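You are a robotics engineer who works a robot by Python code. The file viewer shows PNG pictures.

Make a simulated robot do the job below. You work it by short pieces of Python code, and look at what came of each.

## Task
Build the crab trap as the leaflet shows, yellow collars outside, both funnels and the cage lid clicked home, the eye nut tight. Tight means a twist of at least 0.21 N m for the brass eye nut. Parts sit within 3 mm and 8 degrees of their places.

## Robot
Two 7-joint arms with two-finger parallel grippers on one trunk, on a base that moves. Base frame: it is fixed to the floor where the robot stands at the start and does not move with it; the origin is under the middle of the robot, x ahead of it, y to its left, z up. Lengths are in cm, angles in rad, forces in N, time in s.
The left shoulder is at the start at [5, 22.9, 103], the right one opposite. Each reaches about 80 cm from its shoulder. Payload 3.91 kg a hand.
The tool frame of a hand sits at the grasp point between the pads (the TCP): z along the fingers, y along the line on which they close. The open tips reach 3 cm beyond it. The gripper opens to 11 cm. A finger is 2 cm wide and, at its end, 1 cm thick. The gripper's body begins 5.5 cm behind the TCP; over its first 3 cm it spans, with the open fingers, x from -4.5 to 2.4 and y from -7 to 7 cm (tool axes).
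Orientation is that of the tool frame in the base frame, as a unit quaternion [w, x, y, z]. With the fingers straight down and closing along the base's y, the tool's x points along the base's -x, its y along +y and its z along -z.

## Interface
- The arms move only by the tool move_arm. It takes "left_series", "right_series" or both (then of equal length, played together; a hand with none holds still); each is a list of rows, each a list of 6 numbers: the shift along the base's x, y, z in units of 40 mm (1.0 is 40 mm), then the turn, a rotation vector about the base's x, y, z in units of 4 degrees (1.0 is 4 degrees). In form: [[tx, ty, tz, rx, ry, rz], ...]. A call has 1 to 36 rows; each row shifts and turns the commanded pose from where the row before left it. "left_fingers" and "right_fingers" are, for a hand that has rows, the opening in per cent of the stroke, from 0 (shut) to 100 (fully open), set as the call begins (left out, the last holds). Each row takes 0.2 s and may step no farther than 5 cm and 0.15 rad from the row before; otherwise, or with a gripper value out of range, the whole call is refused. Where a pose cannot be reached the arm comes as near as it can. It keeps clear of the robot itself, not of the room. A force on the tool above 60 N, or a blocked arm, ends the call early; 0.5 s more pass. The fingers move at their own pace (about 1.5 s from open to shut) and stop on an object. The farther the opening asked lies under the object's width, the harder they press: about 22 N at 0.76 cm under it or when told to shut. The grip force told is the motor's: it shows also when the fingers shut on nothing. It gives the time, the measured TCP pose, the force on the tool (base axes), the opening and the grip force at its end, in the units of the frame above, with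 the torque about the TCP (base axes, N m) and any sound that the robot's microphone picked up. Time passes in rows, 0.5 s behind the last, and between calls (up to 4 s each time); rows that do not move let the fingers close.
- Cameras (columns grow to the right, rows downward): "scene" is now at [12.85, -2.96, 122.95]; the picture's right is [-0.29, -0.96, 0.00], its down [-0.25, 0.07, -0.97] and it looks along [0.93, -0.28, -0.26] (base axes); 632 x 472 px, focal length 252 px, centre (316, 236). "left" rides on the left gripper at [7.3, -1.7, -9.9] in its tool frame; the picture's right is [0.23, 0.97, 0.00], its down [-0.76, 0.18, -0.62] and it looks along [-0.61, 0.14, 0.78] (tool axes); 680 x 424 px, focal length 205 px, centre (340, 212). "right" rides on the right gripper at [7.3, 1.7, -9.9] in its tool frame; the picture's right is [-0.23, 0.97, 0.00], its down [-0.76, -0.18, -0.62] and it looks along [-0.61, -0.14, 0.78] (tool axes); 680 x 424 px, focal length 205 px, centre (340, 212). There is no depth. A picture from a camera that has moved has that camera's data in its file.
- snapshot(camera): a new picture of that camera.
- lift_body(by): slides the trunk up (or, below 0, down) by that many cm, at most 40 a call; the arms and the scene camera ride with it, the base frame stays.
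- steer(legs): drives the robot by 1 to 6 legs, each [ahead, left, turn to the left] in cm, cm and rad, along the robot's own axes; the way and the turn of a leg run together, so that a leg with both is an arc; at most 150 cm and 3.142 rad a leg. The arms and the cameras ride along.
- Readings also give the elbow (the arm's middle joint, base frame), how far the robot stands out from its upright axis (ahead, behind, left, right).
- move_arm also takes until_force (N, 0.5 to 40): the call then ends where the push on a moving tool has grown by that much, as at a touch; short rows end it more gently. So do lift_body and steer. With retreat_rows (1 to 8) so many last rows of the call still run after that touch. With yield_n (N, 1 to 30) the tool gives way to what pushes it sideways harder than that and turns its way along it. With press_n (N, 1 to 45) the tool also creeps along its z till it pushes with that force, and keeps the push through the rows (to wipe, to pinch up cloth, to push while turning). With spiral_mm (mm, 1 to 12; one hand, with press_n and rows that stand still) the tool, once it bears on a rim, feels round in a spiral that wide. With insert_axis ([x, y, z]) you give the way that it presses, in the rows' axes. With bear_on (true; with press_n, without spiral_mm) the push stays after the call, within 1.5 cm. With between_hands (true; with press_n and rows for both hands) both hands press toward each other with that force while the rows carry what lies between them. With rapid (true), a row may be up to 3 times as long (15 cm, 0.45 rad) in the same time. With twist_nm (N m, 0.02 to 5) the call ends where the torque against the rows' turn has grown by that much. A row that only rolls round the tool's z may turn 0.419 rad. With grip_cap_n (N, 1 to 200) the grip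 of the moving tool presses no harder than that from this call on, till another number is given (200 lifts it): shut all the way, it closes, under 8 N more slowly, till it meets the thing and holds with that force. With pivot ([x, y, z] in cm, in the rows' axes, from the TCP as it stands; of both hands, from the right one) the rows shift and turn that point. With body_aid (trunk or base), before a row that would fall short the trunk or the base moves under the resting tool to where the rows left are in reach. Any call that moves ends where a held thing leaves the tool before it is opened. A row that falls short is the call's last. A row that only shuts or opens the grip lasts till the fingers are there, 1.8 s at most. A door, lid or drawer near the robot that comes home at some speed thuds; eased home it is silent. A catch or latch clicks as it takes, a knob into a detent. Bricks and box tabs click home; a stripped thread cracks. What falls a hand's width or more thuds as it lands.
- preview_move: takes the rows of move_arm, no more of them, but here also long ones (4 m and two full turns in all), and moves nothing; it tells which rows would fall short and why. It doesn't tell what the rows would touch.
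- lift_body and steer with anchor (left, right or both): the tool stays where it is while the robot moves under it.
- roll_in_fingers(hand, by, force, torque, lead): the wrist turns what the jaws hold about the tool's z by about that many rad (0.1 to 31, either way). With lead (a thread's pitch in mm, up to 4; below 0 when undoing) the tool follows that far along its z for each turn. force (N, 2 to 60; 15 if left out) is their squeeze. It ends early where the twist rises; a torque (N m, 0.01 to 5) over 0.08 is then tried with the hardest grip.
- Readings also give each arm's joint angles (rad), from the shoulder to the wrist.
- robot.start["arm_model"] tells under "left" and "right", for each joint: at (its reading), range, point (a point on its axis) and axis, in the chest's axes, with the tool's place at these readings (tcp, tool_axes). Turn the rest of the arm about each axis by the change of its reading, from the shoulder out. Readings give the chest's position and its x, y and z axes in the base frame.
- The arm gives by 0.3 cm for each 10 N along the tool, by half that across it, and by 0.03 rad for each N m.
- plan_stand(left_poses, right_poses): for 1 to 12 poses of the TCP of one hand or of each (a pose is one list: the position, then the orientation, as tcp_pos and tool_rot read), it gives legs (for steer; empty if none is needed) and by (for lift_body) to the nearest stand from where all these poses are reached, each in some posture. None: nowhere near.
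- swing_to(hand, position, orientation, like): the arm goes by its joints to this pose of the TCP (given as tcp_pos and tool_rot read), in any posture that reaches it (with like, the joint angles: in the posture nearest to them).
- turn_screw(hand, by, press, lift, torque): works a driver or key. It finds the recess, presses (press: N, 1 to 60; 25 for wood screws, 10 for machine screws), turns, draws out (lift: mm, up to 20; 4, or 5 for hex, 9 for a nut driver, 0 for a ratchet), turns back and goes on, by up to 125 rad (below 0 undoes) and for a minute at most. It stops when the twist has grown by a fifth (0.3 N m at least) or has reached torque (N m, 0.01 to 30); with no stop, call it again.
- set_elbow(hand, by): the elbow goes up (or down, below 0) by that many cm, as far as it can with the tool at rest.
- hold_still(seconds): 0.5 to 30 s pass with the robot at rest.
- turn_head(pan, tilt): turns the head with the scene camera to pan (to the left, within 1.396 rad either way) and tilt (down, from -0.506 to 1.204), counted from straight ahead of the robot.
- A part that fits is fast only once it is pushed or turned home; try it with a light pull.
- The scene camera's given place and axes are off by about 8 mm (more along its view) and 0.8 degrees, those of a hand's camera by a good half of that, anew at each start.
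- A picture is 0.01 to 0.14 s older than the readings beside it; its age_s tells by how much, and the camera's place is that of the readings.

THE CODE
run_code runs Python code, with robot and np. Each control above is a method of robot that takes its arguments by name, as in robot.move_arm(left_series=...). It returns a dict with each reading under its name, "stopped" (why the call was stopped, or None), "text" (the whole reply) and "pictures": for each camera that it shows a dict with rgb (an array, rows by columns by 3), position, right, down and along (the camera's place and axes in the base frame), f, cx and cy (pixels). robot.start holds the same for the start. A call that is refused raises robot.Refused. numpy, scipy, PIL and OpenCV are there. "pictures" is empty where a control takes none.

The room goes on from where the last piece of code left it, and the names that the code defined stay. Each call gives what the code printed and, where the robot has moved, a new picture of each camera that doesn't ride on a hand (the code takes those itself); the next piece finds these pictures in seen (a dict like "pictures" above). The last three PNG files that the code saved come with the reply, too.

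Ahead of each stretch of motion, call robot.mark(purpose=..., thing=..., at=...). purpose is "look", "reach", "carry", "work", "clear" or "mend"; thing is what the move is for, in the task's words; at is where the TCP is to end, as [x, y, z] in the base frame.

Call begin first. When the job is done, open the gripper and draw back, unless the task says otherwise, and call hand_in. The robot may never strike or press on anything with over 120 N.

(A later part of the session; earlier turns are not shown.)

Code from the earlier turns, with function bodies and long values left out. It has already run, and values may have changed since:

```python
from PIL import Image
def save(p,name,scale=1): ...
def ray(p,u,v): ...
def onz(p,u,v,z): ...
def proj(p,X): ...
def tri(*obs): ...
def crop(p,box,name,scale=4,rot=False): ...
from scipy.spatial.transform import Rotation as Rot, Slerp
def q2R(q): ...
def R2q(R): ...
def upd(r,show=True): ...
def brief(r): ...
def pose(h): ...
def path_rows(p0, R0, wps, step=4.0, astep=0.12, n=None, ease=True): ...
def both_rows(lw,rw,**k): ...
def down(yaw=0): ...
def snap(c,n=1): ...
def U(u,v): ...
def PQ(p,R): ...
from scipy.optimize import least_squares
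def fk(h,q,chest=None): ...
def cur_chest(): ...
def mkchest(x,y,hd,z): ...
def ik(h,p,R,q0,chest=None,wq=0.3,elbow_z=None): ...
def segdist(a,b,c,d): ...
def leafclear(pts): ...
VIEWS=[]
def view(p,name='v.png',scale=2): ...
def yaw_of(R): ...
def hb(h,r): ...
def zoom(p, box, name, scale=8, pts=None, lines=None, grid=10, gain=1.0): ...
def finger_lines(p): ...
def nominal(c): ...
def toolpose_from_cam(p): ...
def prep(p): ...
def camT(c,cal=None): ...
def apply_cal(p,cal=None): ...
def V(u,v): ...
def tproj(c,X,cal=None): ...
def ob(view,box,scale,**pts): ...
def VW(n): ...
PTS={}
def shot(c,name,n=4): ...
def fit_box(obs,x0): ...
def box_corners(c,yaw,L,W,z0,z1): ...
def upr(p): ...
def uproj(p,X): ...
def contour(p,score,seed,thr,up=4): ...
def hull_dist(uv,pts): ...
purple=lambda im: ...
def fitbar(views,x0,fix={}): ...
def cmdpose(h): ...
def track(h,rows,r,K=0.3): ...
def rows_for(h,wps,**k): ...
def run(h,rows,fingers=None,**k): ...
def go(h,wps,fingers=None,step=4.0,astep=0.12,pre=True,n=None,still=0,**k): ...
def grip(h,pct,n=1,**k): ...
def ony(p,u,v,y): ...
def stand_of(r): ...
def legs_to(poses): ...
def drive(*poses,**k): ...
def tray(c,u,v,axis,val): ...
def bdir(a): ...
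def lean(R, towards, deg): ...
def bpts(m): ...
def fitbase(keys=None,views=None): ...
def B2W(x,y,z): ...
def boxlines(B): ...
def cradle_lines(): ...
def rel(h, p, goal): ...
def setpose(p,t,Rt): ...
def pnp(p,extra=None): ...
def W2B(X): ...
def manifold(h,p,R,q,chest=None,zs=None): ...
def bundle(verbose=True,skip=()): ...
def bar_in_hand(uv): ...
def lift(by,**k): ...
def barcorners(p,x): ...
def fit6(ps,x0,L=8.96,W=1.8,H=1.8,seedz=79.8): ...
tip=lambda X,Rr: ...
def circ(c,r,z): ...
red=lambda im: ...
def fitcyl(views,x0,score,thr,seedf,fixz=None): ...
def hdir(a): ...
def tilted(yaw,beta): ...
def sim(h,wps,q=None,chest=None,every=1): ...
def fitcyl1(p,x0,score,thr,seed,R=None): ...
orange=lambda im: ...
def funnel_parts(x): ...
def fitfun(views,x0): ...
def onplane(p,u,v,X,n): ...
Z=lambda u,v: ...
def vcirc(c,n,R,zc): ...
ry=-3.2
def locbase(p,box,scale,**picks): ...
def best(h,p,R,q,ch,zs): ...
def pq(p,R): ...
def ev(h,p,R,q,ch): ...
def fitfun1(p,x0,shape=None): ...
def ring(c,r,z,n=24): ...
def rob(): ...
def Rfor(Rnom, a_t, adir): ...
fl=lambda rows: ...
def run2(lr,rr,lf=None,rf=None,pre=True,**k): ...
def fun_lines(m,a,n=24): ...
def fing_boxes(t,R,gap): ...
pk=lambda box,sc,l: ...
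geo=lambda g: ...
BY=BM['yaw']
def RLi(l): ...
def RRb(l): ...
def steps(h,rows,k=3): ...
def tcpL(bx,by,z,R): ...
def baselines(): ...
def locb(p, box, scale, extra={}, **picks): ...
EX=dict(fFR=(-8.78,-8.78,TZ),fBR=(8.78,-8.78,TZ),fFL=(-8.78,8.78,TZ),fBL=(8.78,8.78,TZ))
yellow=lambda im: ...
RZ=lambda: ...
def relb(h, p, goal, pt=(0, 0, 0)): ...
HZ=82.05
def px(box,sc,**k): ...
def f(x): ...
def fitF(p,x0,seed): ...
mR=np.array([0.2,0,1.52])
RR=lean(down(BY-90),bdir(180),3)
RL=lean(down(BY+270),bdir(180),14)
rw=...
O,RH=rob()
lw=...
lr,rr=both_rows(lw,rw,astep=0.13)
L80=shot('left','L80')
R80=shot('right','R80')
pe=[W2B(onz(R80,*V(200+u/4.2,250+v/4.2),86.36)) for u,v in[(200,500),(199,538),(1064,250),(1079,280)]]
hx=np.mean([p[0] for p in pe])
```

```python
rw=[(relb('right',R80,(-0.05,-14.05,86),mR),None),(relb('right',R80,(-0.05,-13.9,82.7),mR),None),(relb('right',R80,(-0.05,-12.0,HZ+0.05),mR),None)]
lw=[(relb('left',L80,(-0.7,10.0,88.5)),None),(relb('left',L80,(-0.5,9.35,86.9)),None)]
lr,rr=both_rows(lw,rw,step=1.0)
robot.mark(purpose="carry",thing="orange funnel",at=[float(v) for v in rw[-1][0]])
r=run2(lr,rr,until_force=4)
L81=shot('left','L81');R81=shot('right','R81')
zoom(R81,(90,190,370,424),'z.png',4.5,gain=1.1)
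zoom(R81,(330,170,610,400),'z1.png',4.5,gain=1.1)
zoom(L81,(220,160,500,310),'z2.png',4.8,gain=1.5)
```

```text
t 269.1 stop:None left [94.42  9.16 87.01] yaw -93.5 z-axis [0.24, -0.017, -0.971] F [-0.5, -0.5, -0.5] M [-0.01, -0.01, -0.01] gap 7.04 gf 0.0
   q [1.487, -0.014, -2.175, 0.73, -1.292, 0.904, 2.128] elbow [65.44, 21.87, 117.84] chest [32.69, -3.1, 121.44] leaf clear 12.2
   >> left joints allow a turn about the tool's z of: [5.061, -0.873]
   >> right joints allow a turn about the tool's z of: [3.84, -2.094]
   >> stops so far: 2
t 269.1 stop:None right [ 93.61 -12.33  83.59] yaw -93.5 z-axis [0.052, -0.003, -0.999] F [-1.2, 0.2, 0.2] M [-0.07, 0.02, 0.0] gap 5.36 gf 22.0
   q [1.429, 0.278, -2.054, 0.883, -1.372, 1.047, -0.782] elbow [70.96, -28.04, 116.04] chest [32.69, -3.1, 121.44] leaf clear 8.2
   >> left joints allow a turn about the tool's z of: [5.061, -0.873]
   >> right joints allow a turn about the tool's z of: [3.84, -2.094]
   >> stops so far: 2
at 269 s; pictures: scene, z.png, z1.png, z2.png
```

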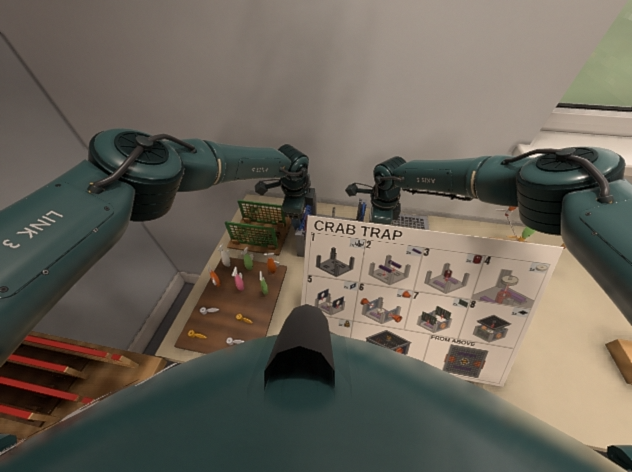

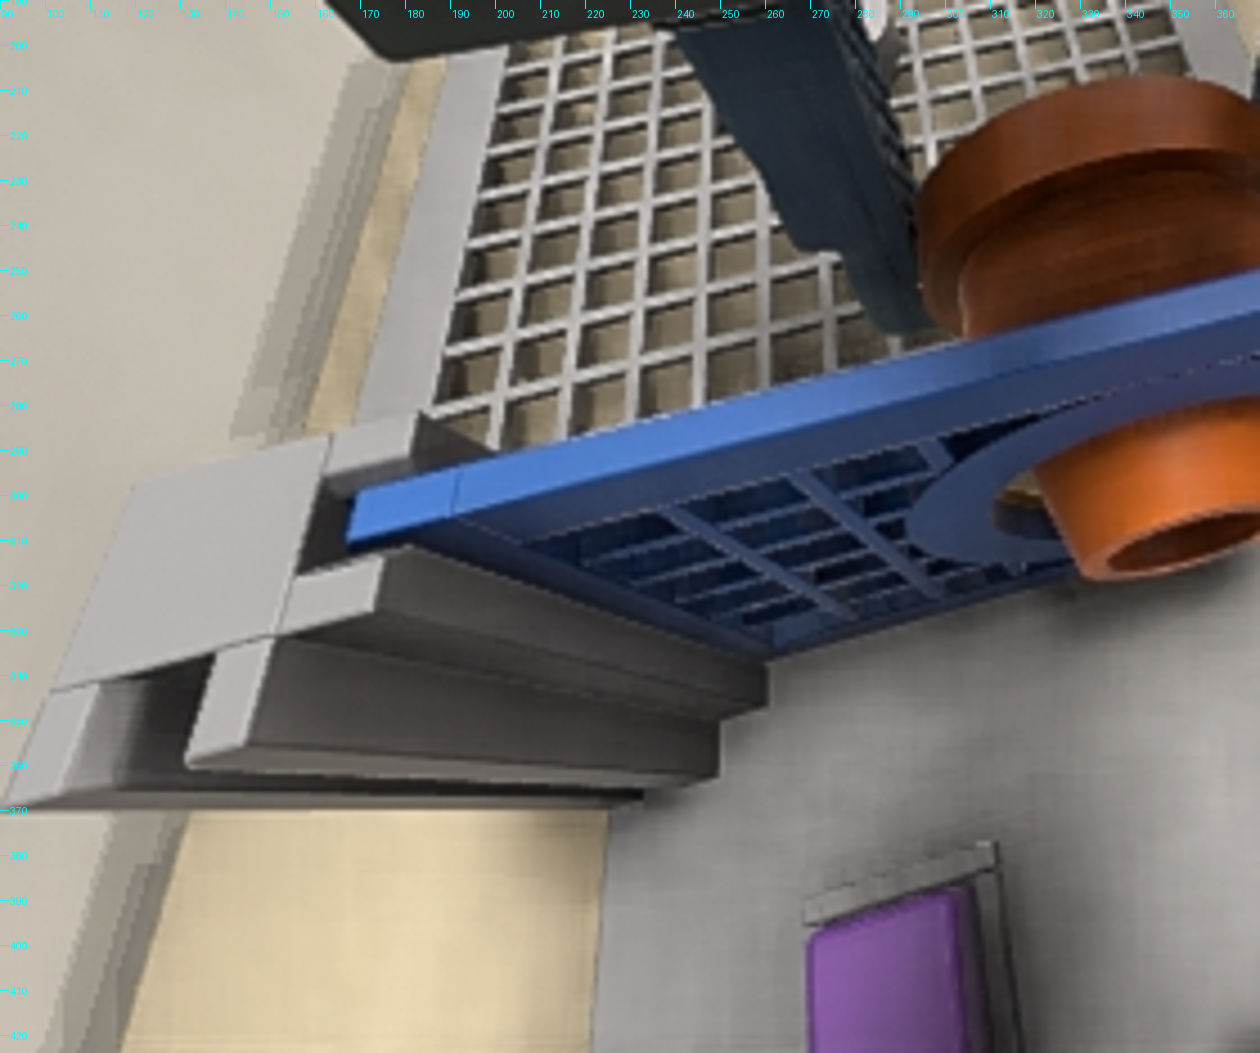

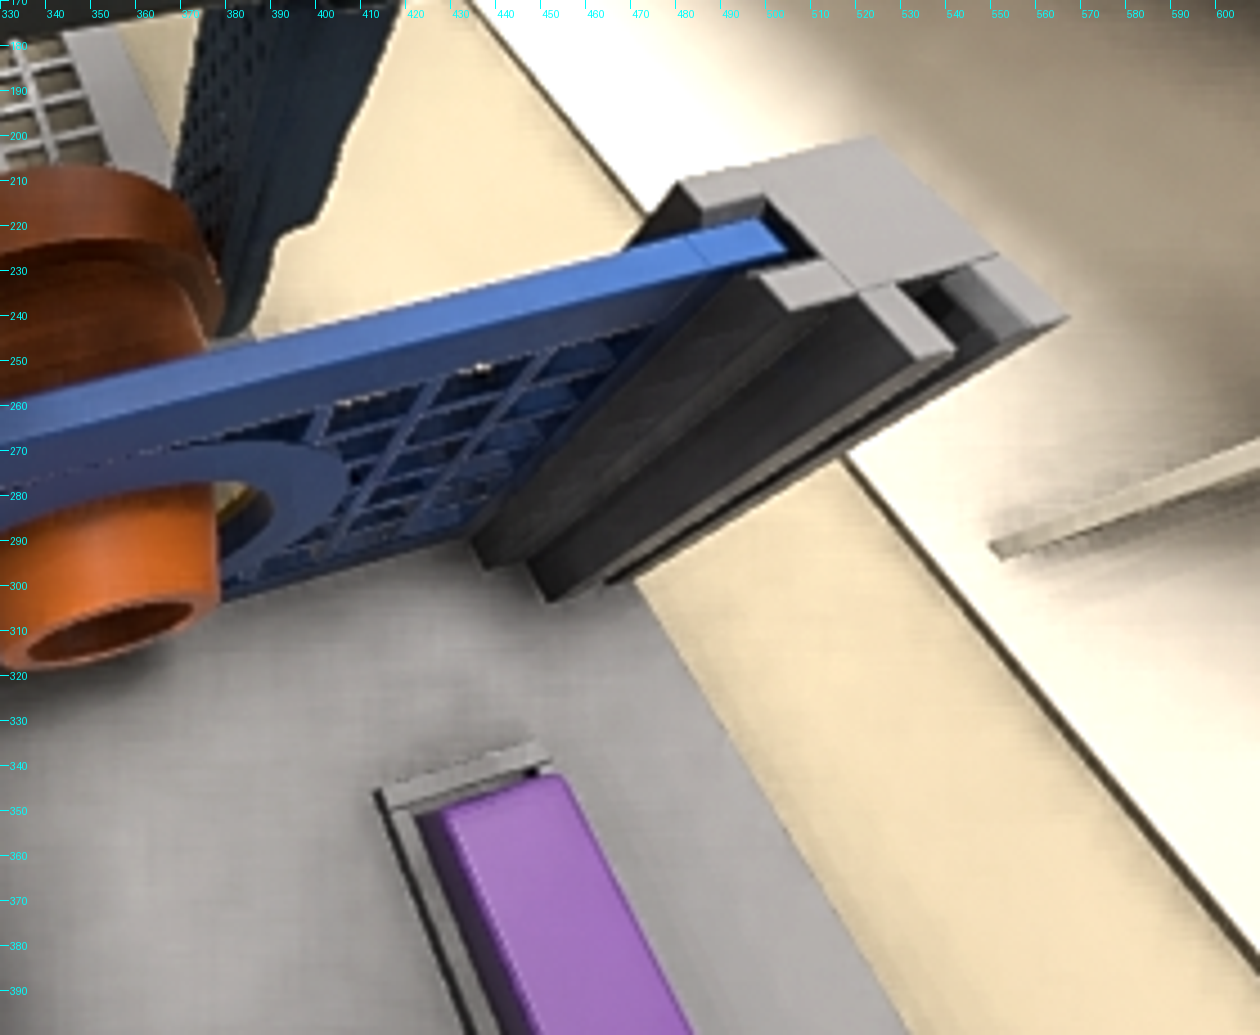

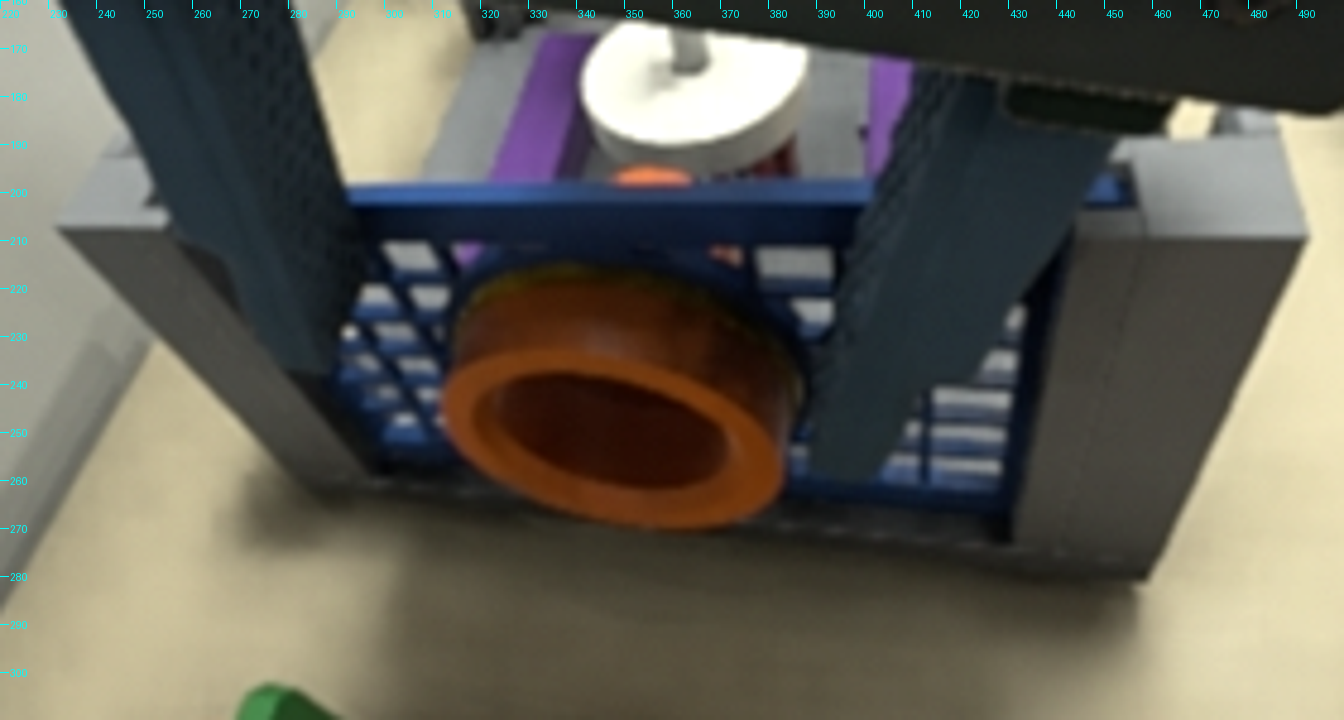

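```python
b0,b1=(90,190),(330,170)
pk_=dict(px(b0,4.5,pBRo=(134,487),pBRb=(420,410),pBRc=(277,636),cBR1=(804,900),cBR2=(995,841)),**px(b1,4.5,pFRo=(874,134),pFRa=(1071,318),pFRb=(679,181),pFRc=(858,291),cFR1=(374,792),cFR2=(538,741)))
locb(R81,(0,0),1,**pk_)
locb(L81,(220,160),4.8,extra=EX,pBLo=(55,228),pFLo=(1309,238),fFL=(1146,582),fBL=(318,492),pFLb=(1076,237))
pe=[W2B(onz(R81,*V(*uv),86.36)) for uv in list(px(b0,4.5,a=(358,491),b=(347,543)).values())+list(px(b1,4.5,a=(757,217),b=(789,252)).values())];print(pe)
yin=(pe[1][1]+pe[3][1])/2
hp_=list(px(b0,4.5,a=(993,510),b=(1010,481),c=(1060,451),d=(1150,414),e=(1020,535)).values())+list(px(b1,4.5,a=(272,505),b=(250,484),c=(200,482),d=(100,497),e=(255,535),f=(222,556)).values())
Hh=np.array([W2B(onplane(R81,*V(*uv),B2W(0,yin,82),bdir(90))) for uv in hp_])
def f(x): return np.hypot(Hh[:,0]-x[0],Hh[:,2]-x[1])-x[2]
s=least_squares(f,[0,82,2.38]);print('hole',s.x,s.fun.round(2))
print('mouth',R81['tb']+R81['Rb'].apply(mR),'axis',R81['Rb'].apply([1,0,0]))
```

```text
tool in base [ -0.09 -12.16  83.66] shift [-0.12  0.18  0.06] turn [ 0.2   0.08 -0.08] {'pBRo': [0.3, -1.4], 'pBRb': [-0.3, 0.6], 'pBRc': [-0.4, 0.1], 'cBR1': [0.4, 0.1], 'cBR2': [-0.4, 0.4], 'pFRo': [-0.1, 0.0], 'pFRa': [-0.3, 0.0], 'pFRb': [0.1, -0.0], 'pFRc': [-0.2, 0.4], 'cFR1': [1.3, -0.6], 'cFR2': [0.4, -0.2]}
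tool in base [-0.58  9.4  87.01] shift [-0.31  0.22  0.12] turn [0.07 0.   0.01] {'pBLo': [0.5, 0.1], 'pFLo': [-0.1, 0.1], 'fFL': [0.7, 0.0], 'fBL': [-2.2, -0.2], 'pFLb': [-0.0, -0.1]}
[array([ 6.94, -8.25, 86.36]), array([ 6.92, -7.83, 86.36]), array([-7.04, -8.23, 86.36]), array([-7.04, -7.79, 86.36])]
hole [-0.03 82.17  2.32] [-0.03  0.02 -0.02  0.03  0.02 -0.    0.02 -0.03 -0.01  0.03 -0.04]
mouth [ -0.02 -11.95  82.15] axis [0. 1. 0.]
at 269 s; pictures: none, as the robot has not moved
```

```python
inw=bdir(90)
rows=[list(inw*0.35/4)+[0,0,0]]*4+[list(inw*0.15/4)+[0,0,0]]*4+[list(inw*0.1/4)+[0,0,0]]*13
robot.mark(purpose="work",thing="orange funnel",at=[float(v) for v in pose('right')[0]+inw*2.6])
pR0=pose('right')[0].copy()
r=run('right',rows,None,until_force=16)
print(r['left_ft_force'],r['left_tcp_pos'],'travel',(pose('right')[0]-pR0)@inw)
R82=shot('right','R82');view(R82,'r82.png')
```

```text
t 273.6 stop:None right [93.92 -9.78 83.62] yaw -93.5 z-axis [0.051, -0.013, -0.999] F [-3.0, -10.7, 0.8] M [-0.11, 0.05, 0.18] gap 5.36 gf 22.0
   q [1.41, 0.19, -2.042, 0.787, -1.367, 1.079, -0.785] elbow [70.94, -25.33, 115.7] chest [32.62, -3.26, 121.54] leaf clear 8.0
   >> right joints allow a turn about the tool's z of: [3.84, -2.094]
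   >> heard: snap
   >> stops so far: 2
[-0.1, 3.6, -0.7] [94.42, 9.24, 86.98] travel 2.564047426476835
at 274 s; pictures: scene, r82.png
```

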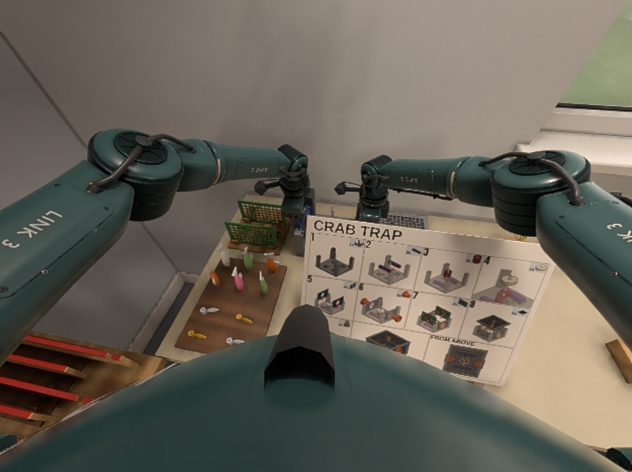

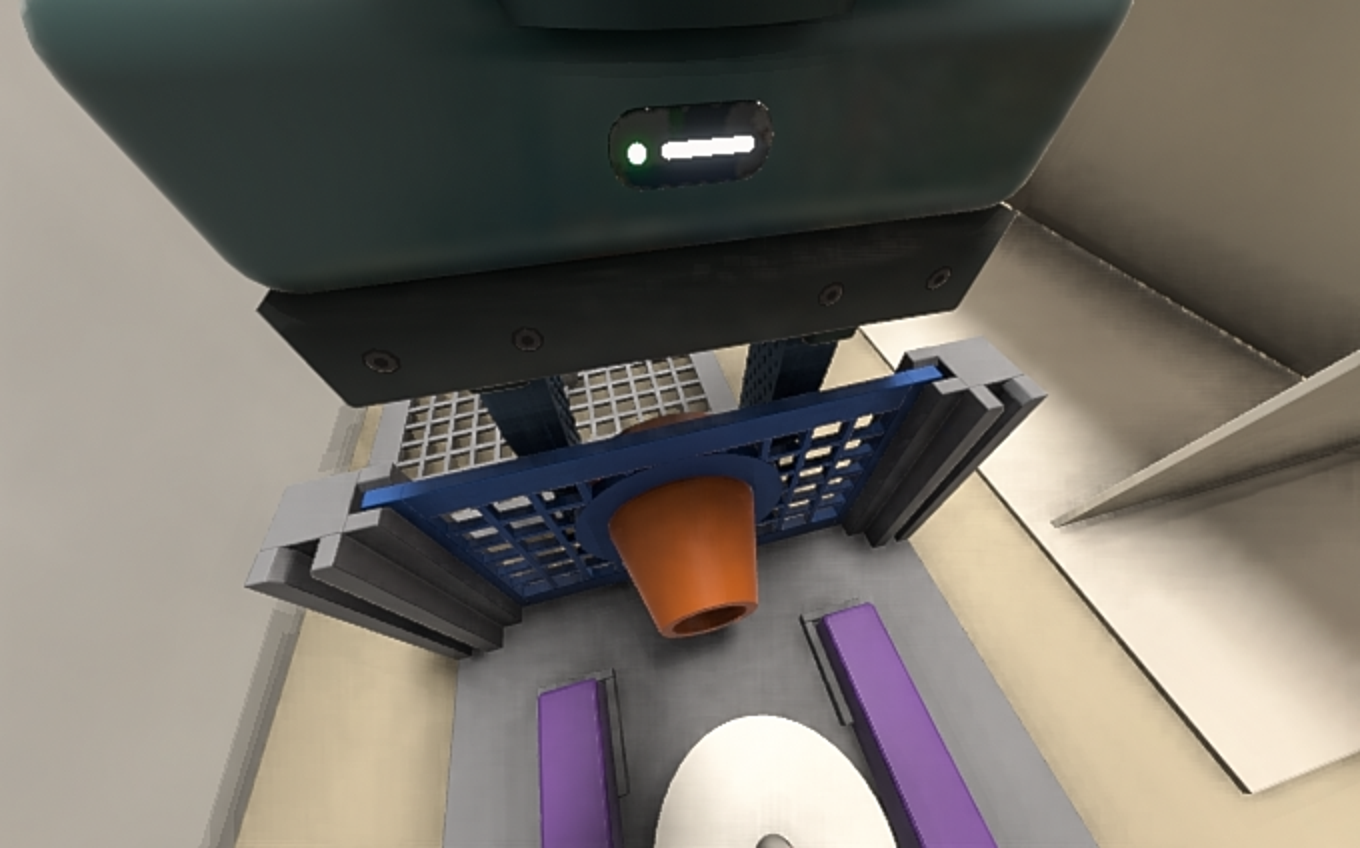

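```python
robot.mark(purpose="work",thing="orange funnel",at=[float(v) for v in pose('right')[0]-inw*0.3])
rows=[list((-inw*0.2)/4)+[0,0,0]]*3+[list((-inw*0.14)/4)+[0,0,0]]*4+[[0]*6]*2
r=run('right',rows,None)
print(r['left_ft_force'],'travel',(pose('right')[0]-pR0)@inw)
R83=shot('right','R83')
a=Image.fromarray(upr(R82)).crop((240,170,440,340)).resize((800,680),Image.BICUBIC);b=Image.fromarray(upr(R83)).crop((240,170,440,340)).resize((800,680),Image.BICUBIC)
im=Image.new('RGB',(1600,680));im.paste(a,(0,0));im.paste(b,(800,0));im.save('z.png')
```

```text
t 275.4 stop:None right [93.76 -9.94 83.7 ] yaw -93.3 z-axis [0.052, -0.0, -0.999] F [-0.8, 4.6, 0.2] M [-0.1, 0.0, 0.07] gap 5.36 gf 21.9
   q [1.436, 0.204, -2.089, 0.822, -1.319, 1.047, -0.785] elbow [70.9, -25.66, 116.4] chest [32.59, -3.0, 121.31] leaf clear 8.2
   >> right joints allow a turn about the tool's z of: [3.84, -2.094]
   >> stops so far: 2
[-0.5, 2.7, 0.2] travel 2.394695721753079
at 275 s; pictures: scene, z.png
```

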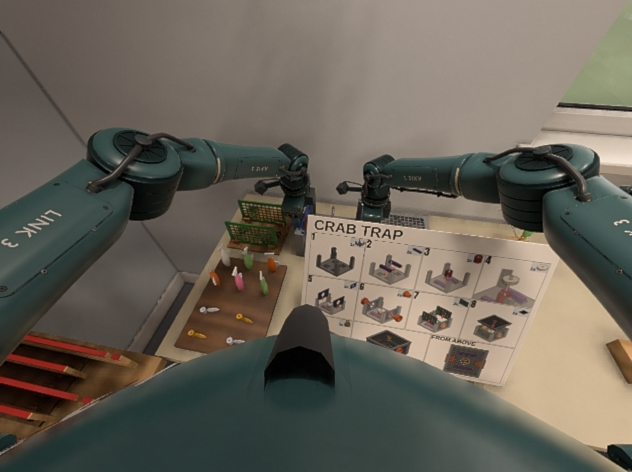

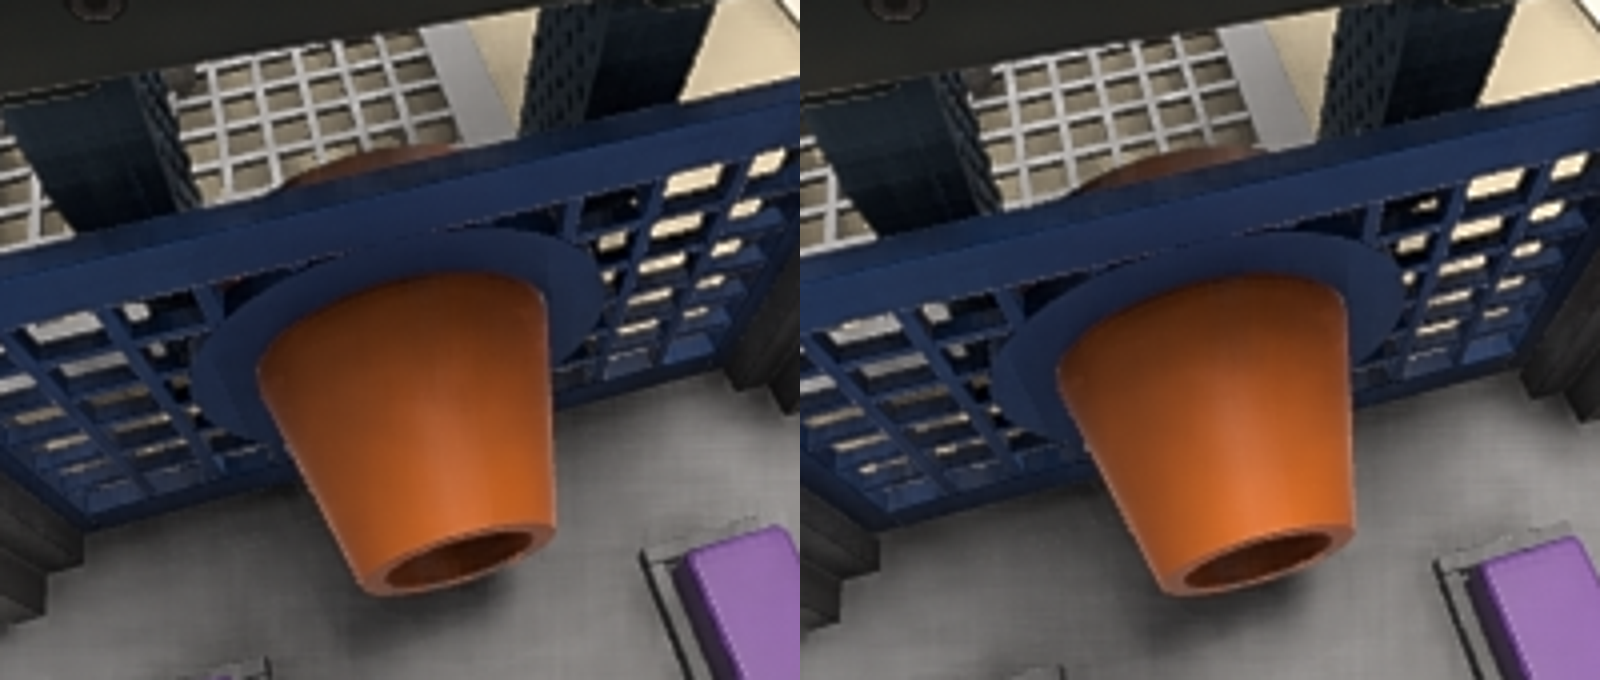

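```python
print([ (p['name']) for p in VIEWS if p['cam']=='scene'])
S84=shot('scene','S84')
zoom(S84,(300,210,570,390),'z.png',5,grid=0,gain=1.3)
g1a,g1b=PTS['g10'],PTS['g11'];print(g1a,g1b,PTS['g20'])
gd=(g1b-g1a);gd[2]=0;gd/=np.linalg.norm(gd);gc1=(g1a+g1b)/2;print(gd,gc1,np.degrees(np.arctan2(gd[1],gd[0])))
RLg=down(270+ry)
gp=np.r_[(gc1-gd*2.5)[:2],87.45]
q=sim('left',[(gp+[0,0,6],RLg),(gp,RLg),(gp+[0,0,11],RLg),(B2W(-8,-2.5,98),RLg),(B2W(-8,-2.5,87.7),RLg)])
manifold('left',B2W(-8,-2.5,87.7),RLg,q,zs=[115,120,125])
```

```text
['S2', 'S63', 'S64', 'S76']
[87.66 15.23 85.88] [88.4  29.01 86.06] [96.92 14.74 86.13]
[0.05 1.   0.  ] [88.03 22.12 85.97] 86.9221601400187
  sim [87.9  19.62 93.45] err 0.00 0.0 [ 1.7   0.31 -2.17  1.1  -1.18  1.15  2.05] elbow [ 63.18  32.14 124.13] wrist [ 87.9   19.62 112.45] clear 19.5
  sim [87.9  19.62 87.45] err 0.00 0.0 [ 1.58  0.27 -2.19  1.01 -1.2   1.06  2.02] elbow [ 63.77  30.94 120.37] wrist [ 87.89  19.62 106.45] clear 19.2
  sim [87.9  19.62 98.45] err 0.00 0.0 [ 1.79  0.34 -2.15  1.14 -1.15  1.22  2.06] elbow [ 62.52  32.72 126.86] wrist [ 87.89  19.62 117.45] clear 20.9
  sim [86.1  -2.04 98.  ] err 0.00 0.0 [ 1.74 -0.15 -2.08  0.93 -1.1   1.26  2.34] elbow [ 65.29  18.01 125.33] wrist [ 86.09  -2.04 117.  ] clear 12.3
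  sim [86.1  -2.04 87.7 ] err 0.00 0.0 [ 1.52 -0.22 -2.16  0.77 -1.17  1.14  2.3 ] elbow [ 65.22  16.05 118.57] wrist [ 86.09  -2.04 106.7 ] clear 7.1
  ez 115 err 0.00 ok [ 1.38 -0.15 -1.81  0.77 -1.56  1.29  2.33] elbow [ 64.86  17.56 115.  ] clear 6.1
  ez 120 err 0.00 ok [ 1.57 -0.26 -2.33  0.77 -0.97  1.07  2.26] elbow [ 65.13  14.92 120.  ] clear 7.5
  ez 125 err 0.11 LIM [ 1.72 -0.53 -3.06  0.78 -0.    0.92  1.93] elbow [ 63.     8.   123.37] clear 7.9
at 275 s; pictures: z.png
```

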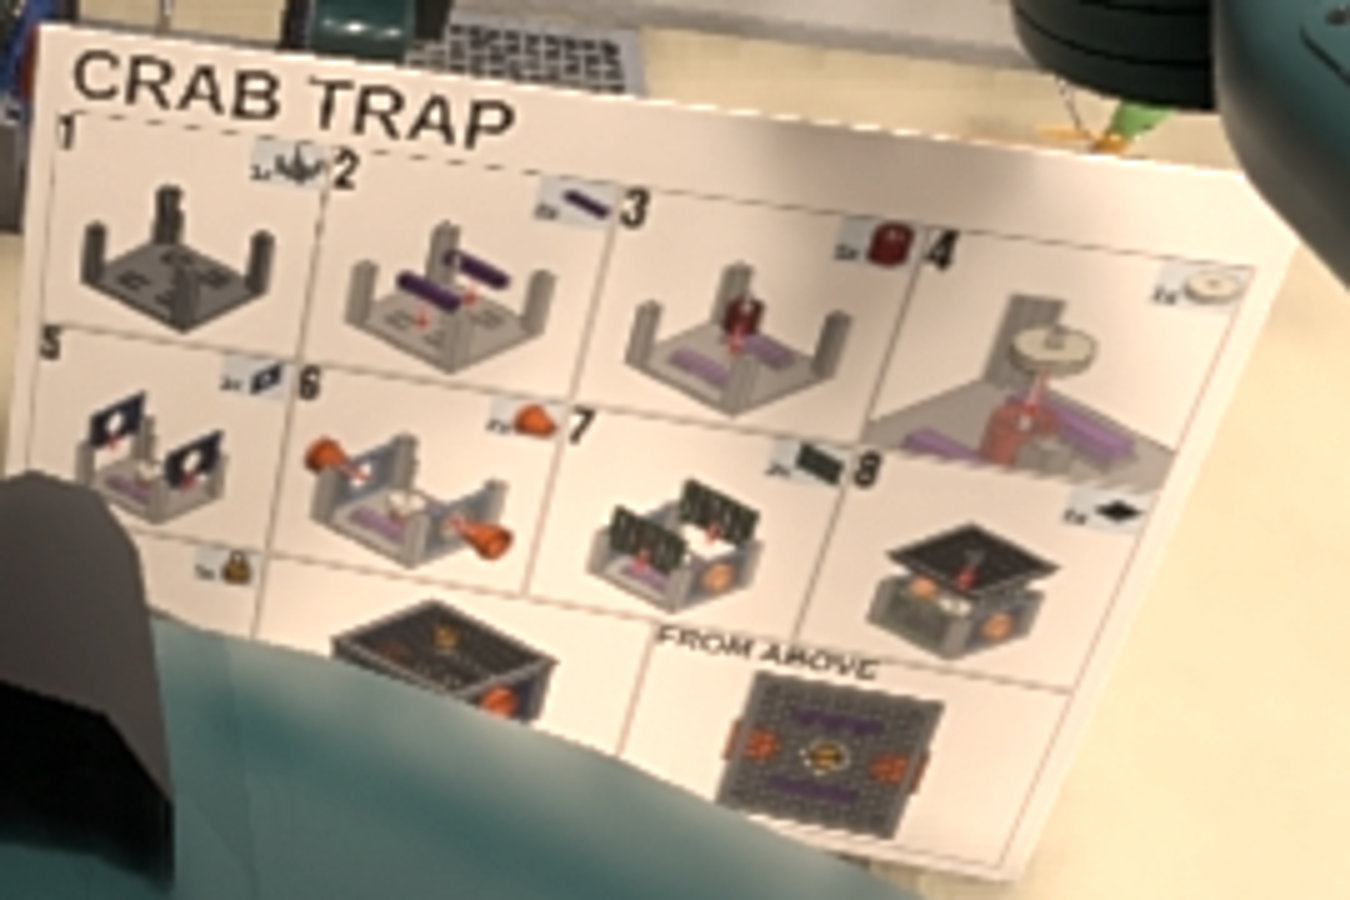

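```python
robot.mark(purpose="clear",thing="orange funnel",at=[88,-27,105])
r=run('right',[[0]*6]*2,68)
pr0=cmdpose('right')[0];pl0=cmdpose('left')[0]
gp=np.r_[(gc1-gd*1.0)[:2],87.45]
rw=[(pr0+[-0.3,-0.3,8],None),([91,-16,99],down(-105)),([88,-27,105],down(-143))]
lw=[(pl0+[-0.6,0.7,3],None),(pl0+[-1.5,2,6.5],lean(down(BY+270),bdir(180),11)),(gp+[0,0,5.5],RLg)]
lr,rr=both_rows(lw,rw,step=3.0)
robot.mark(purpose="reach",thing="green panel",at=[float(v) for v in gp])
r=run2(lr,rr)
L85=shot('left','L85');R85=shot('right','R85');view(L85,'l85.png');view(R85,'r85.png')
```

```text
t 276.8 stop:None right [93.7  -9.95 83.71] yaw -93.3 z-axis [0.052, -0.003, -0.999] F [-0.7, -0.9, -0.2] M [0.0, 0.01, 0.02] gap 7.46 gf 0.1
   q [1.435, 0.204, -2.089, 0.82, -1.319, 1.049, -0.787] elbow [70.9, -25.66, 116.4] chest [32.59, -3.03, 121.31] leaf clear 8.2
   >> right joints allow a turn about the tool's z of: [3.84, -2.094]
   >> stops so far: 2
t 279.9 stop:None left [87.94 21.06 92.8 ] yaw -93.5 z-axis [0.004, 0.004, -1.0] F [0.6, 0.4, 0.5] M [0.02, -0.03, 0.0] gap 7.06 gf 0.0
   q [1.693, 0.353, -2.162, 1.112, -1.204, 1.141, 2.028] elbow [63.17, 33.1, 123.86] chest [32.61, -3.06, 121.15] leaf clear 20.7
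   >> left joints allow a turn about the tool's z of: [5.061, -1.047]
   >> right joints allow a turn about the tool's z of: [2.967, -2.967]
   >> stops so far: 2
t 279.9 stop:None right [ 88.08 -27.   105.05] yaw -143.2 z-axis [0.001, 0.003, -1.0] F [0.3, -0.8, 0.5] M [-0.01, -0.01, 0.01] gap 7.46 gf 0.0
   q [2.012, 0.82, -2.152, 1.485, -1.248, 1.356, 0.026] elbow [63.56, -44.04, 129.78] chest [32.61, -3.06, 121.15] leaf clear 19.7
   >> left joints allow a turn about the tool's z of: [5.061, -1.047]
   >> right joints allow a turn about the tool's z of: [2.967, -2.967]
   >> stops so far: 2
at 280 s; pictures: scene, l85.png, r85.png
```

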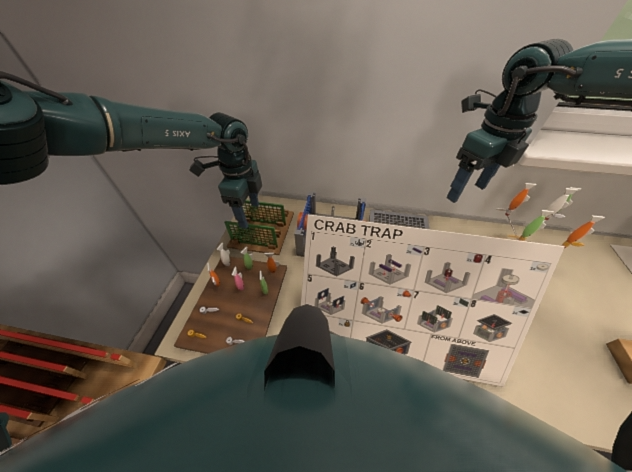

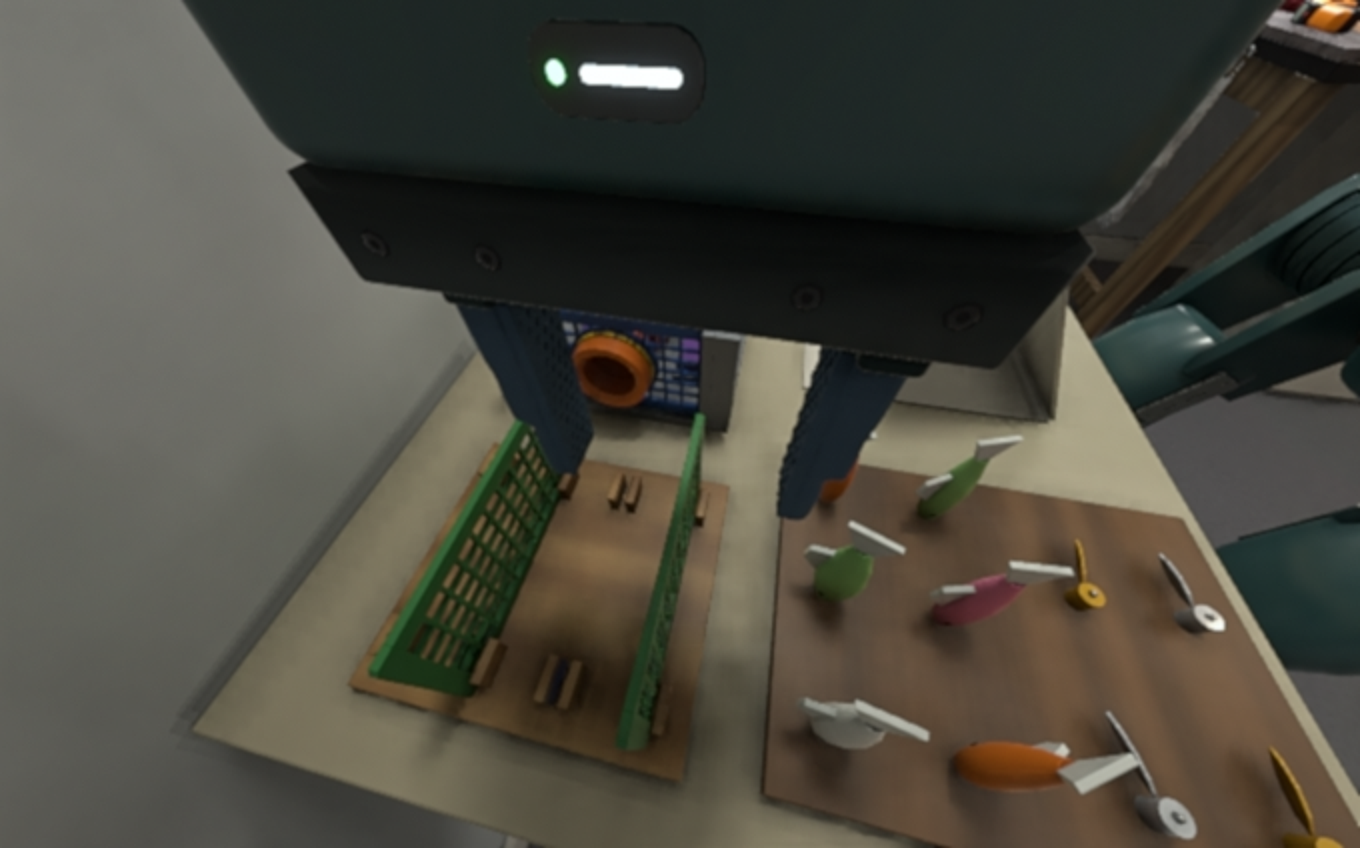

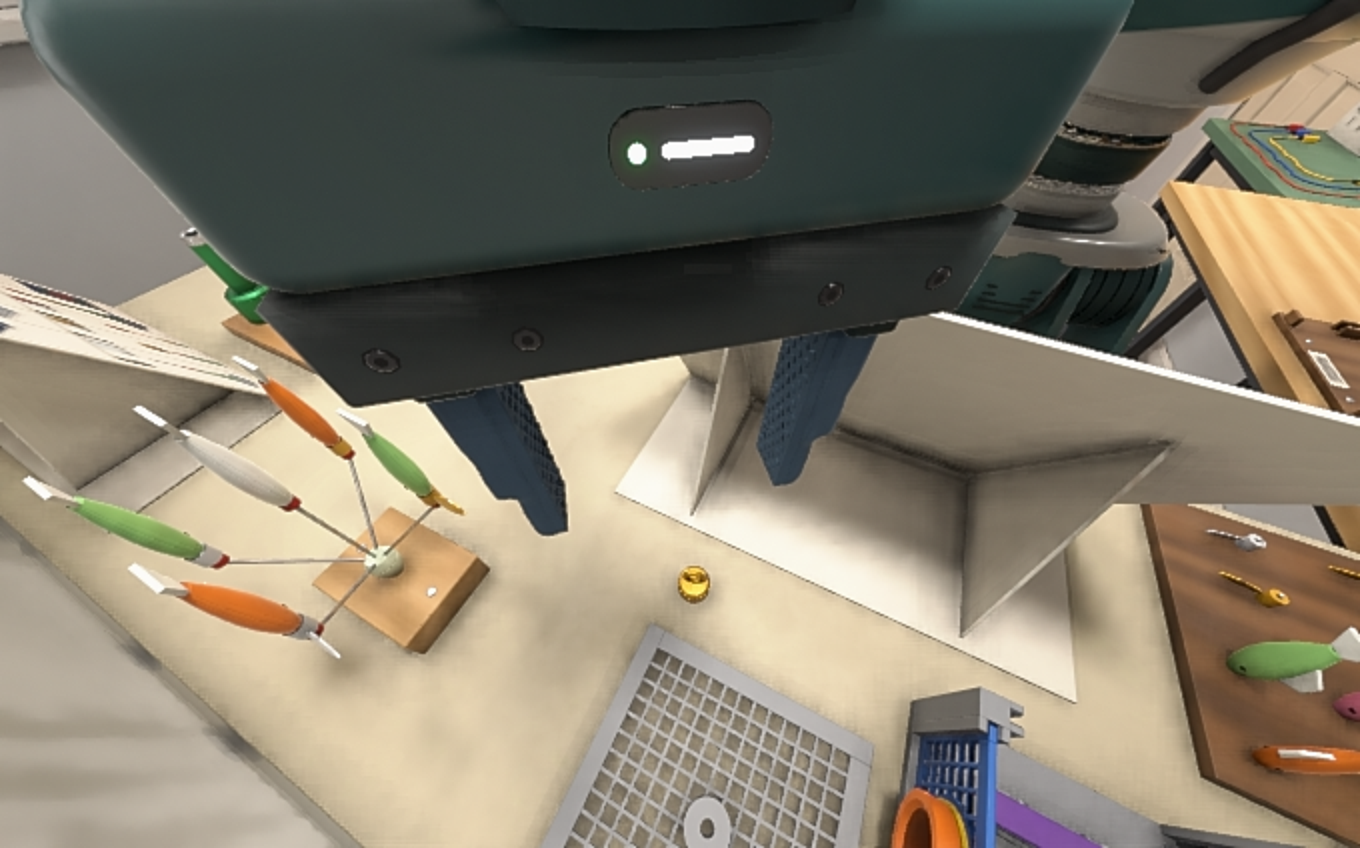

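```python
zoom(L85,(280,195,380,390),'z.png',6,gain=1.8)
zoom(L85,(170,195,300,370),'z2.png',6,gain=1.8)
```

```text
at 280 s; pictures: z.png, z2.png
```

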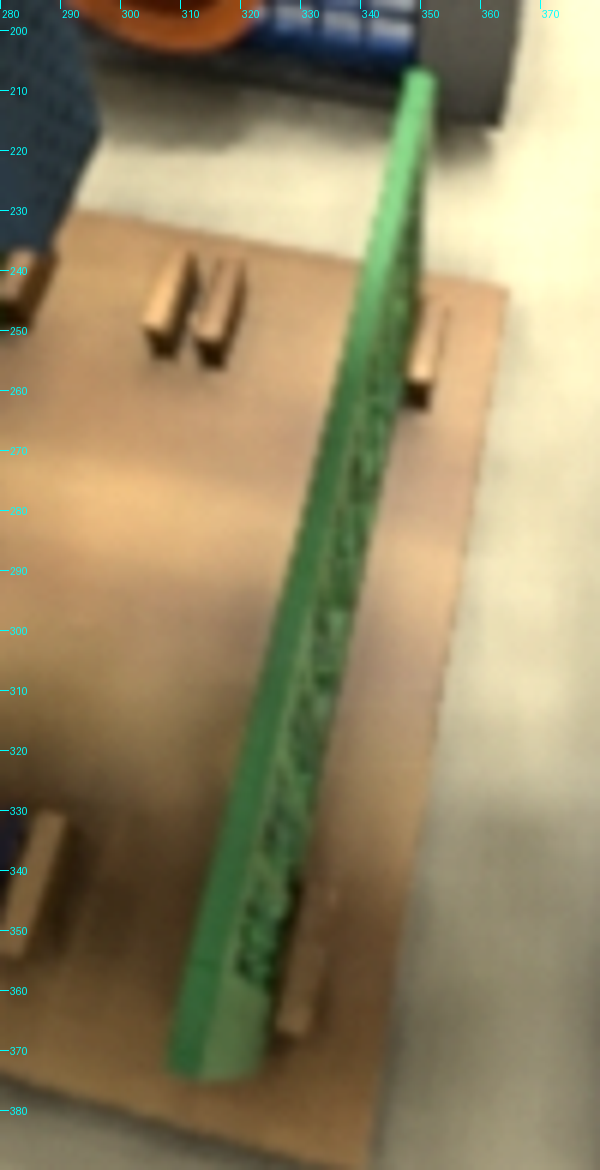

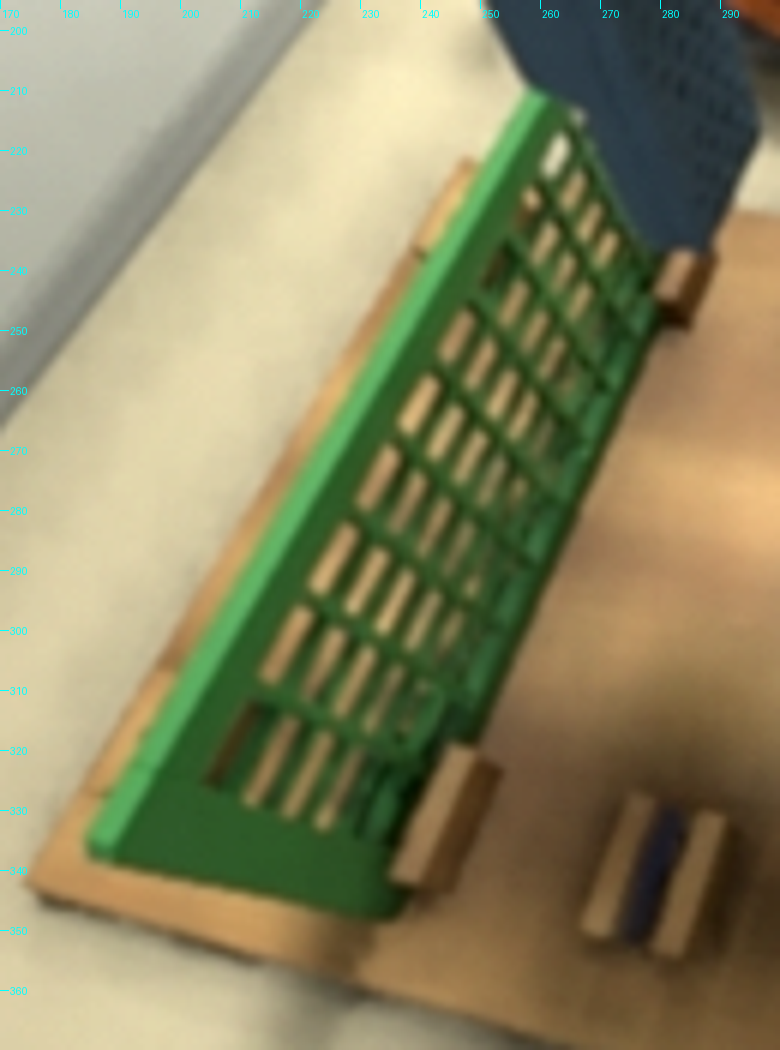

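```python
ea=onz(L85,*V(280+420/6,195+70/6),86.15);eb=onz(L85,*V(280+183/6,195+1076/6),86.15)
print(ea,eb,np.linalg.norm(eb-ea),'bottom',onz(L85,*V(280+262/6,195+1070/6),77.75))
gd=(eb-ea)/np.linalg.norm(eb-ea);gc1=(ea+eb)/2;gy=np.degrees(np.arctan2(gd[1],gd[0]));print(gc1,gy,yaw_of(L85['R']))
e2a=onz(L85,*V(170+539/6,195+88/6),86.15);e2b=onz(L85,*V(170+100/6,195+850/6),86.15);print(e2a,e2b)
RLg=down(gy+180)
gp=np.r_[(gc1-gd*1.0)[:2],87.45]
robot.mark(purpose="reach",thing="green panel",at=[float(v) for v in gp])
g=rel('left',L85,gp)
Rc_=RLg*L85['R'].inv()*cmdpose('left')[1]
r=go('left',[(g+[0,0,3],Rc_),(g,Rc_)],fingers=25,step=1.2)
L86=shot('left','L86');view(L86,'l86.png')
```

```text
[87.85 15.09 86.15] [88.55 29.21 86.15] 14.141338403278372 bottom [88.35 29.16 77.75]
[88.2  22.15 86.15] 87.16095003727823 -93.64037967021275
[97.14 16.89 86.15] [97.7  28.58 86.15]
t 281.6 stop:None left [88.26 21.25 87.35] yaw -92.8 z-axis [-0.003, 0.003, -1.0] F [0.9, -0.1, -0.8] M [0.0, -0.01, -0.03] gap 2.72 gf 0.1
   q [1.569, 0.304, -2.169, 0.997, -1.22, 1.08, 2.0] elbow [63.78, 31.82, 120.03] chest [32.62, -3.05, 121.15] leaf clear 20.8
   >> left joints allow a turn about the tool's z of: [4.887, -1.047]
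   >> stops so far: 2
at 282 s; pictures: scene, l86.png
```

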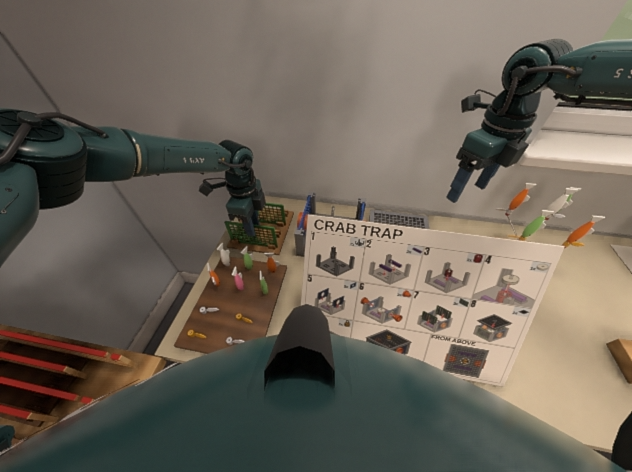

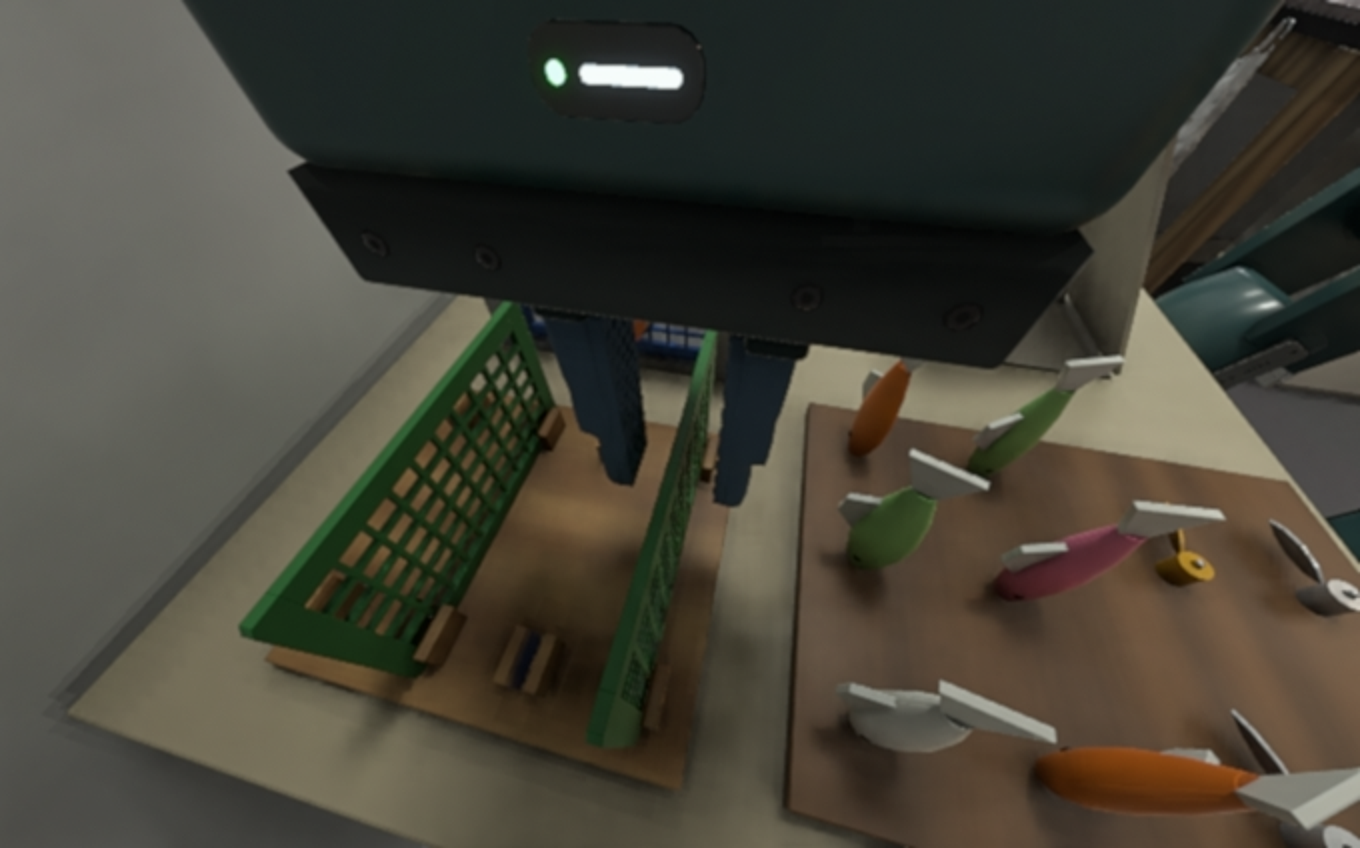

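```python
a_=tray('left',596/2,738/2,2,1.2);b_=tray('left',711/2,337/2,2,1.2);print(a_,b_)
y0=a_[1]+(b_[1]-a_[1])*(a_[0]/(a_[0]-b_[0]));print('offset at fingers',y0)
robot.mark(purpose="reach",thing="green panel",at=[float(v) for v in gp])
r=run('left',[list(L86['R'].apply([0,y0,0])/4)+[0,0,0]]+[[0]*6]*4,0)
L87=shot('left','L87')
if 0.2<r['left_finger_gap']<0.5:
    p0=cmdpose('left')[0]
    robot.mark(purpose="carry",thing="green panel",at=[float(v) for v in B2W(-8,-1,97.4)])
    Rs=down(BY+270)
    r=go('left',[(p0+[0,0,3],None),(p0+[-0.3,-1,10.5],None),(p0+[-0.8,-6,11.5],Rs),(B2W(-8,-1,98.8),Rs),(B2W(-8,-1,97.3),Rs)],step=3)
    L88=shot('left','L88');view(L88,'l88.png')
```

```text
[ 7.91 -0.01  1.2 ] [-5.5  -0.11  1.2 ]
offset at fingers -0.07028904107659908
t 283.1 stop:None left [88.   21.03 87.39] yaw -92.8 z-axis [-0.003, -0.006, -1.0] F [-0.3, 0.3, 0.1] M [0.01, -0.02, -0.01] gap 0.29 gf 22.3
   q [1.569, 0.312, -2.166, 1.005, -1.218, 1.075, 1.998] elbow [63.55, 31.93, 119.82] chest [32.62, -3.05, 121.15] leaf clear 20.8
   >> left joints allow a turn about the tool's z of: [4.887, -1.047]
   >> stops so far: 2
t 286.2 stop:None left [86.16 -0.58 97.43] yaw -93.2 z-axis [-0.001, 0.001, -1.0] F [0.1, -0.4, -0.2] M [-0.02, -0.01, 0.0] gap 0.29 gf 22.5
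   q [1.737, -0.099, -2.089, 0.977, -1.115, 1.243, 2.346] elbow [65.43, 19.24, 125.15] chest [32.68, -3.14, 121.24] leaf clear 12.0
   >> left joints allow a turn about the tool's z of: [5.411, -0.698]
   >> stops so far: 2
at 286 s; pictures: scene, l88.png
```

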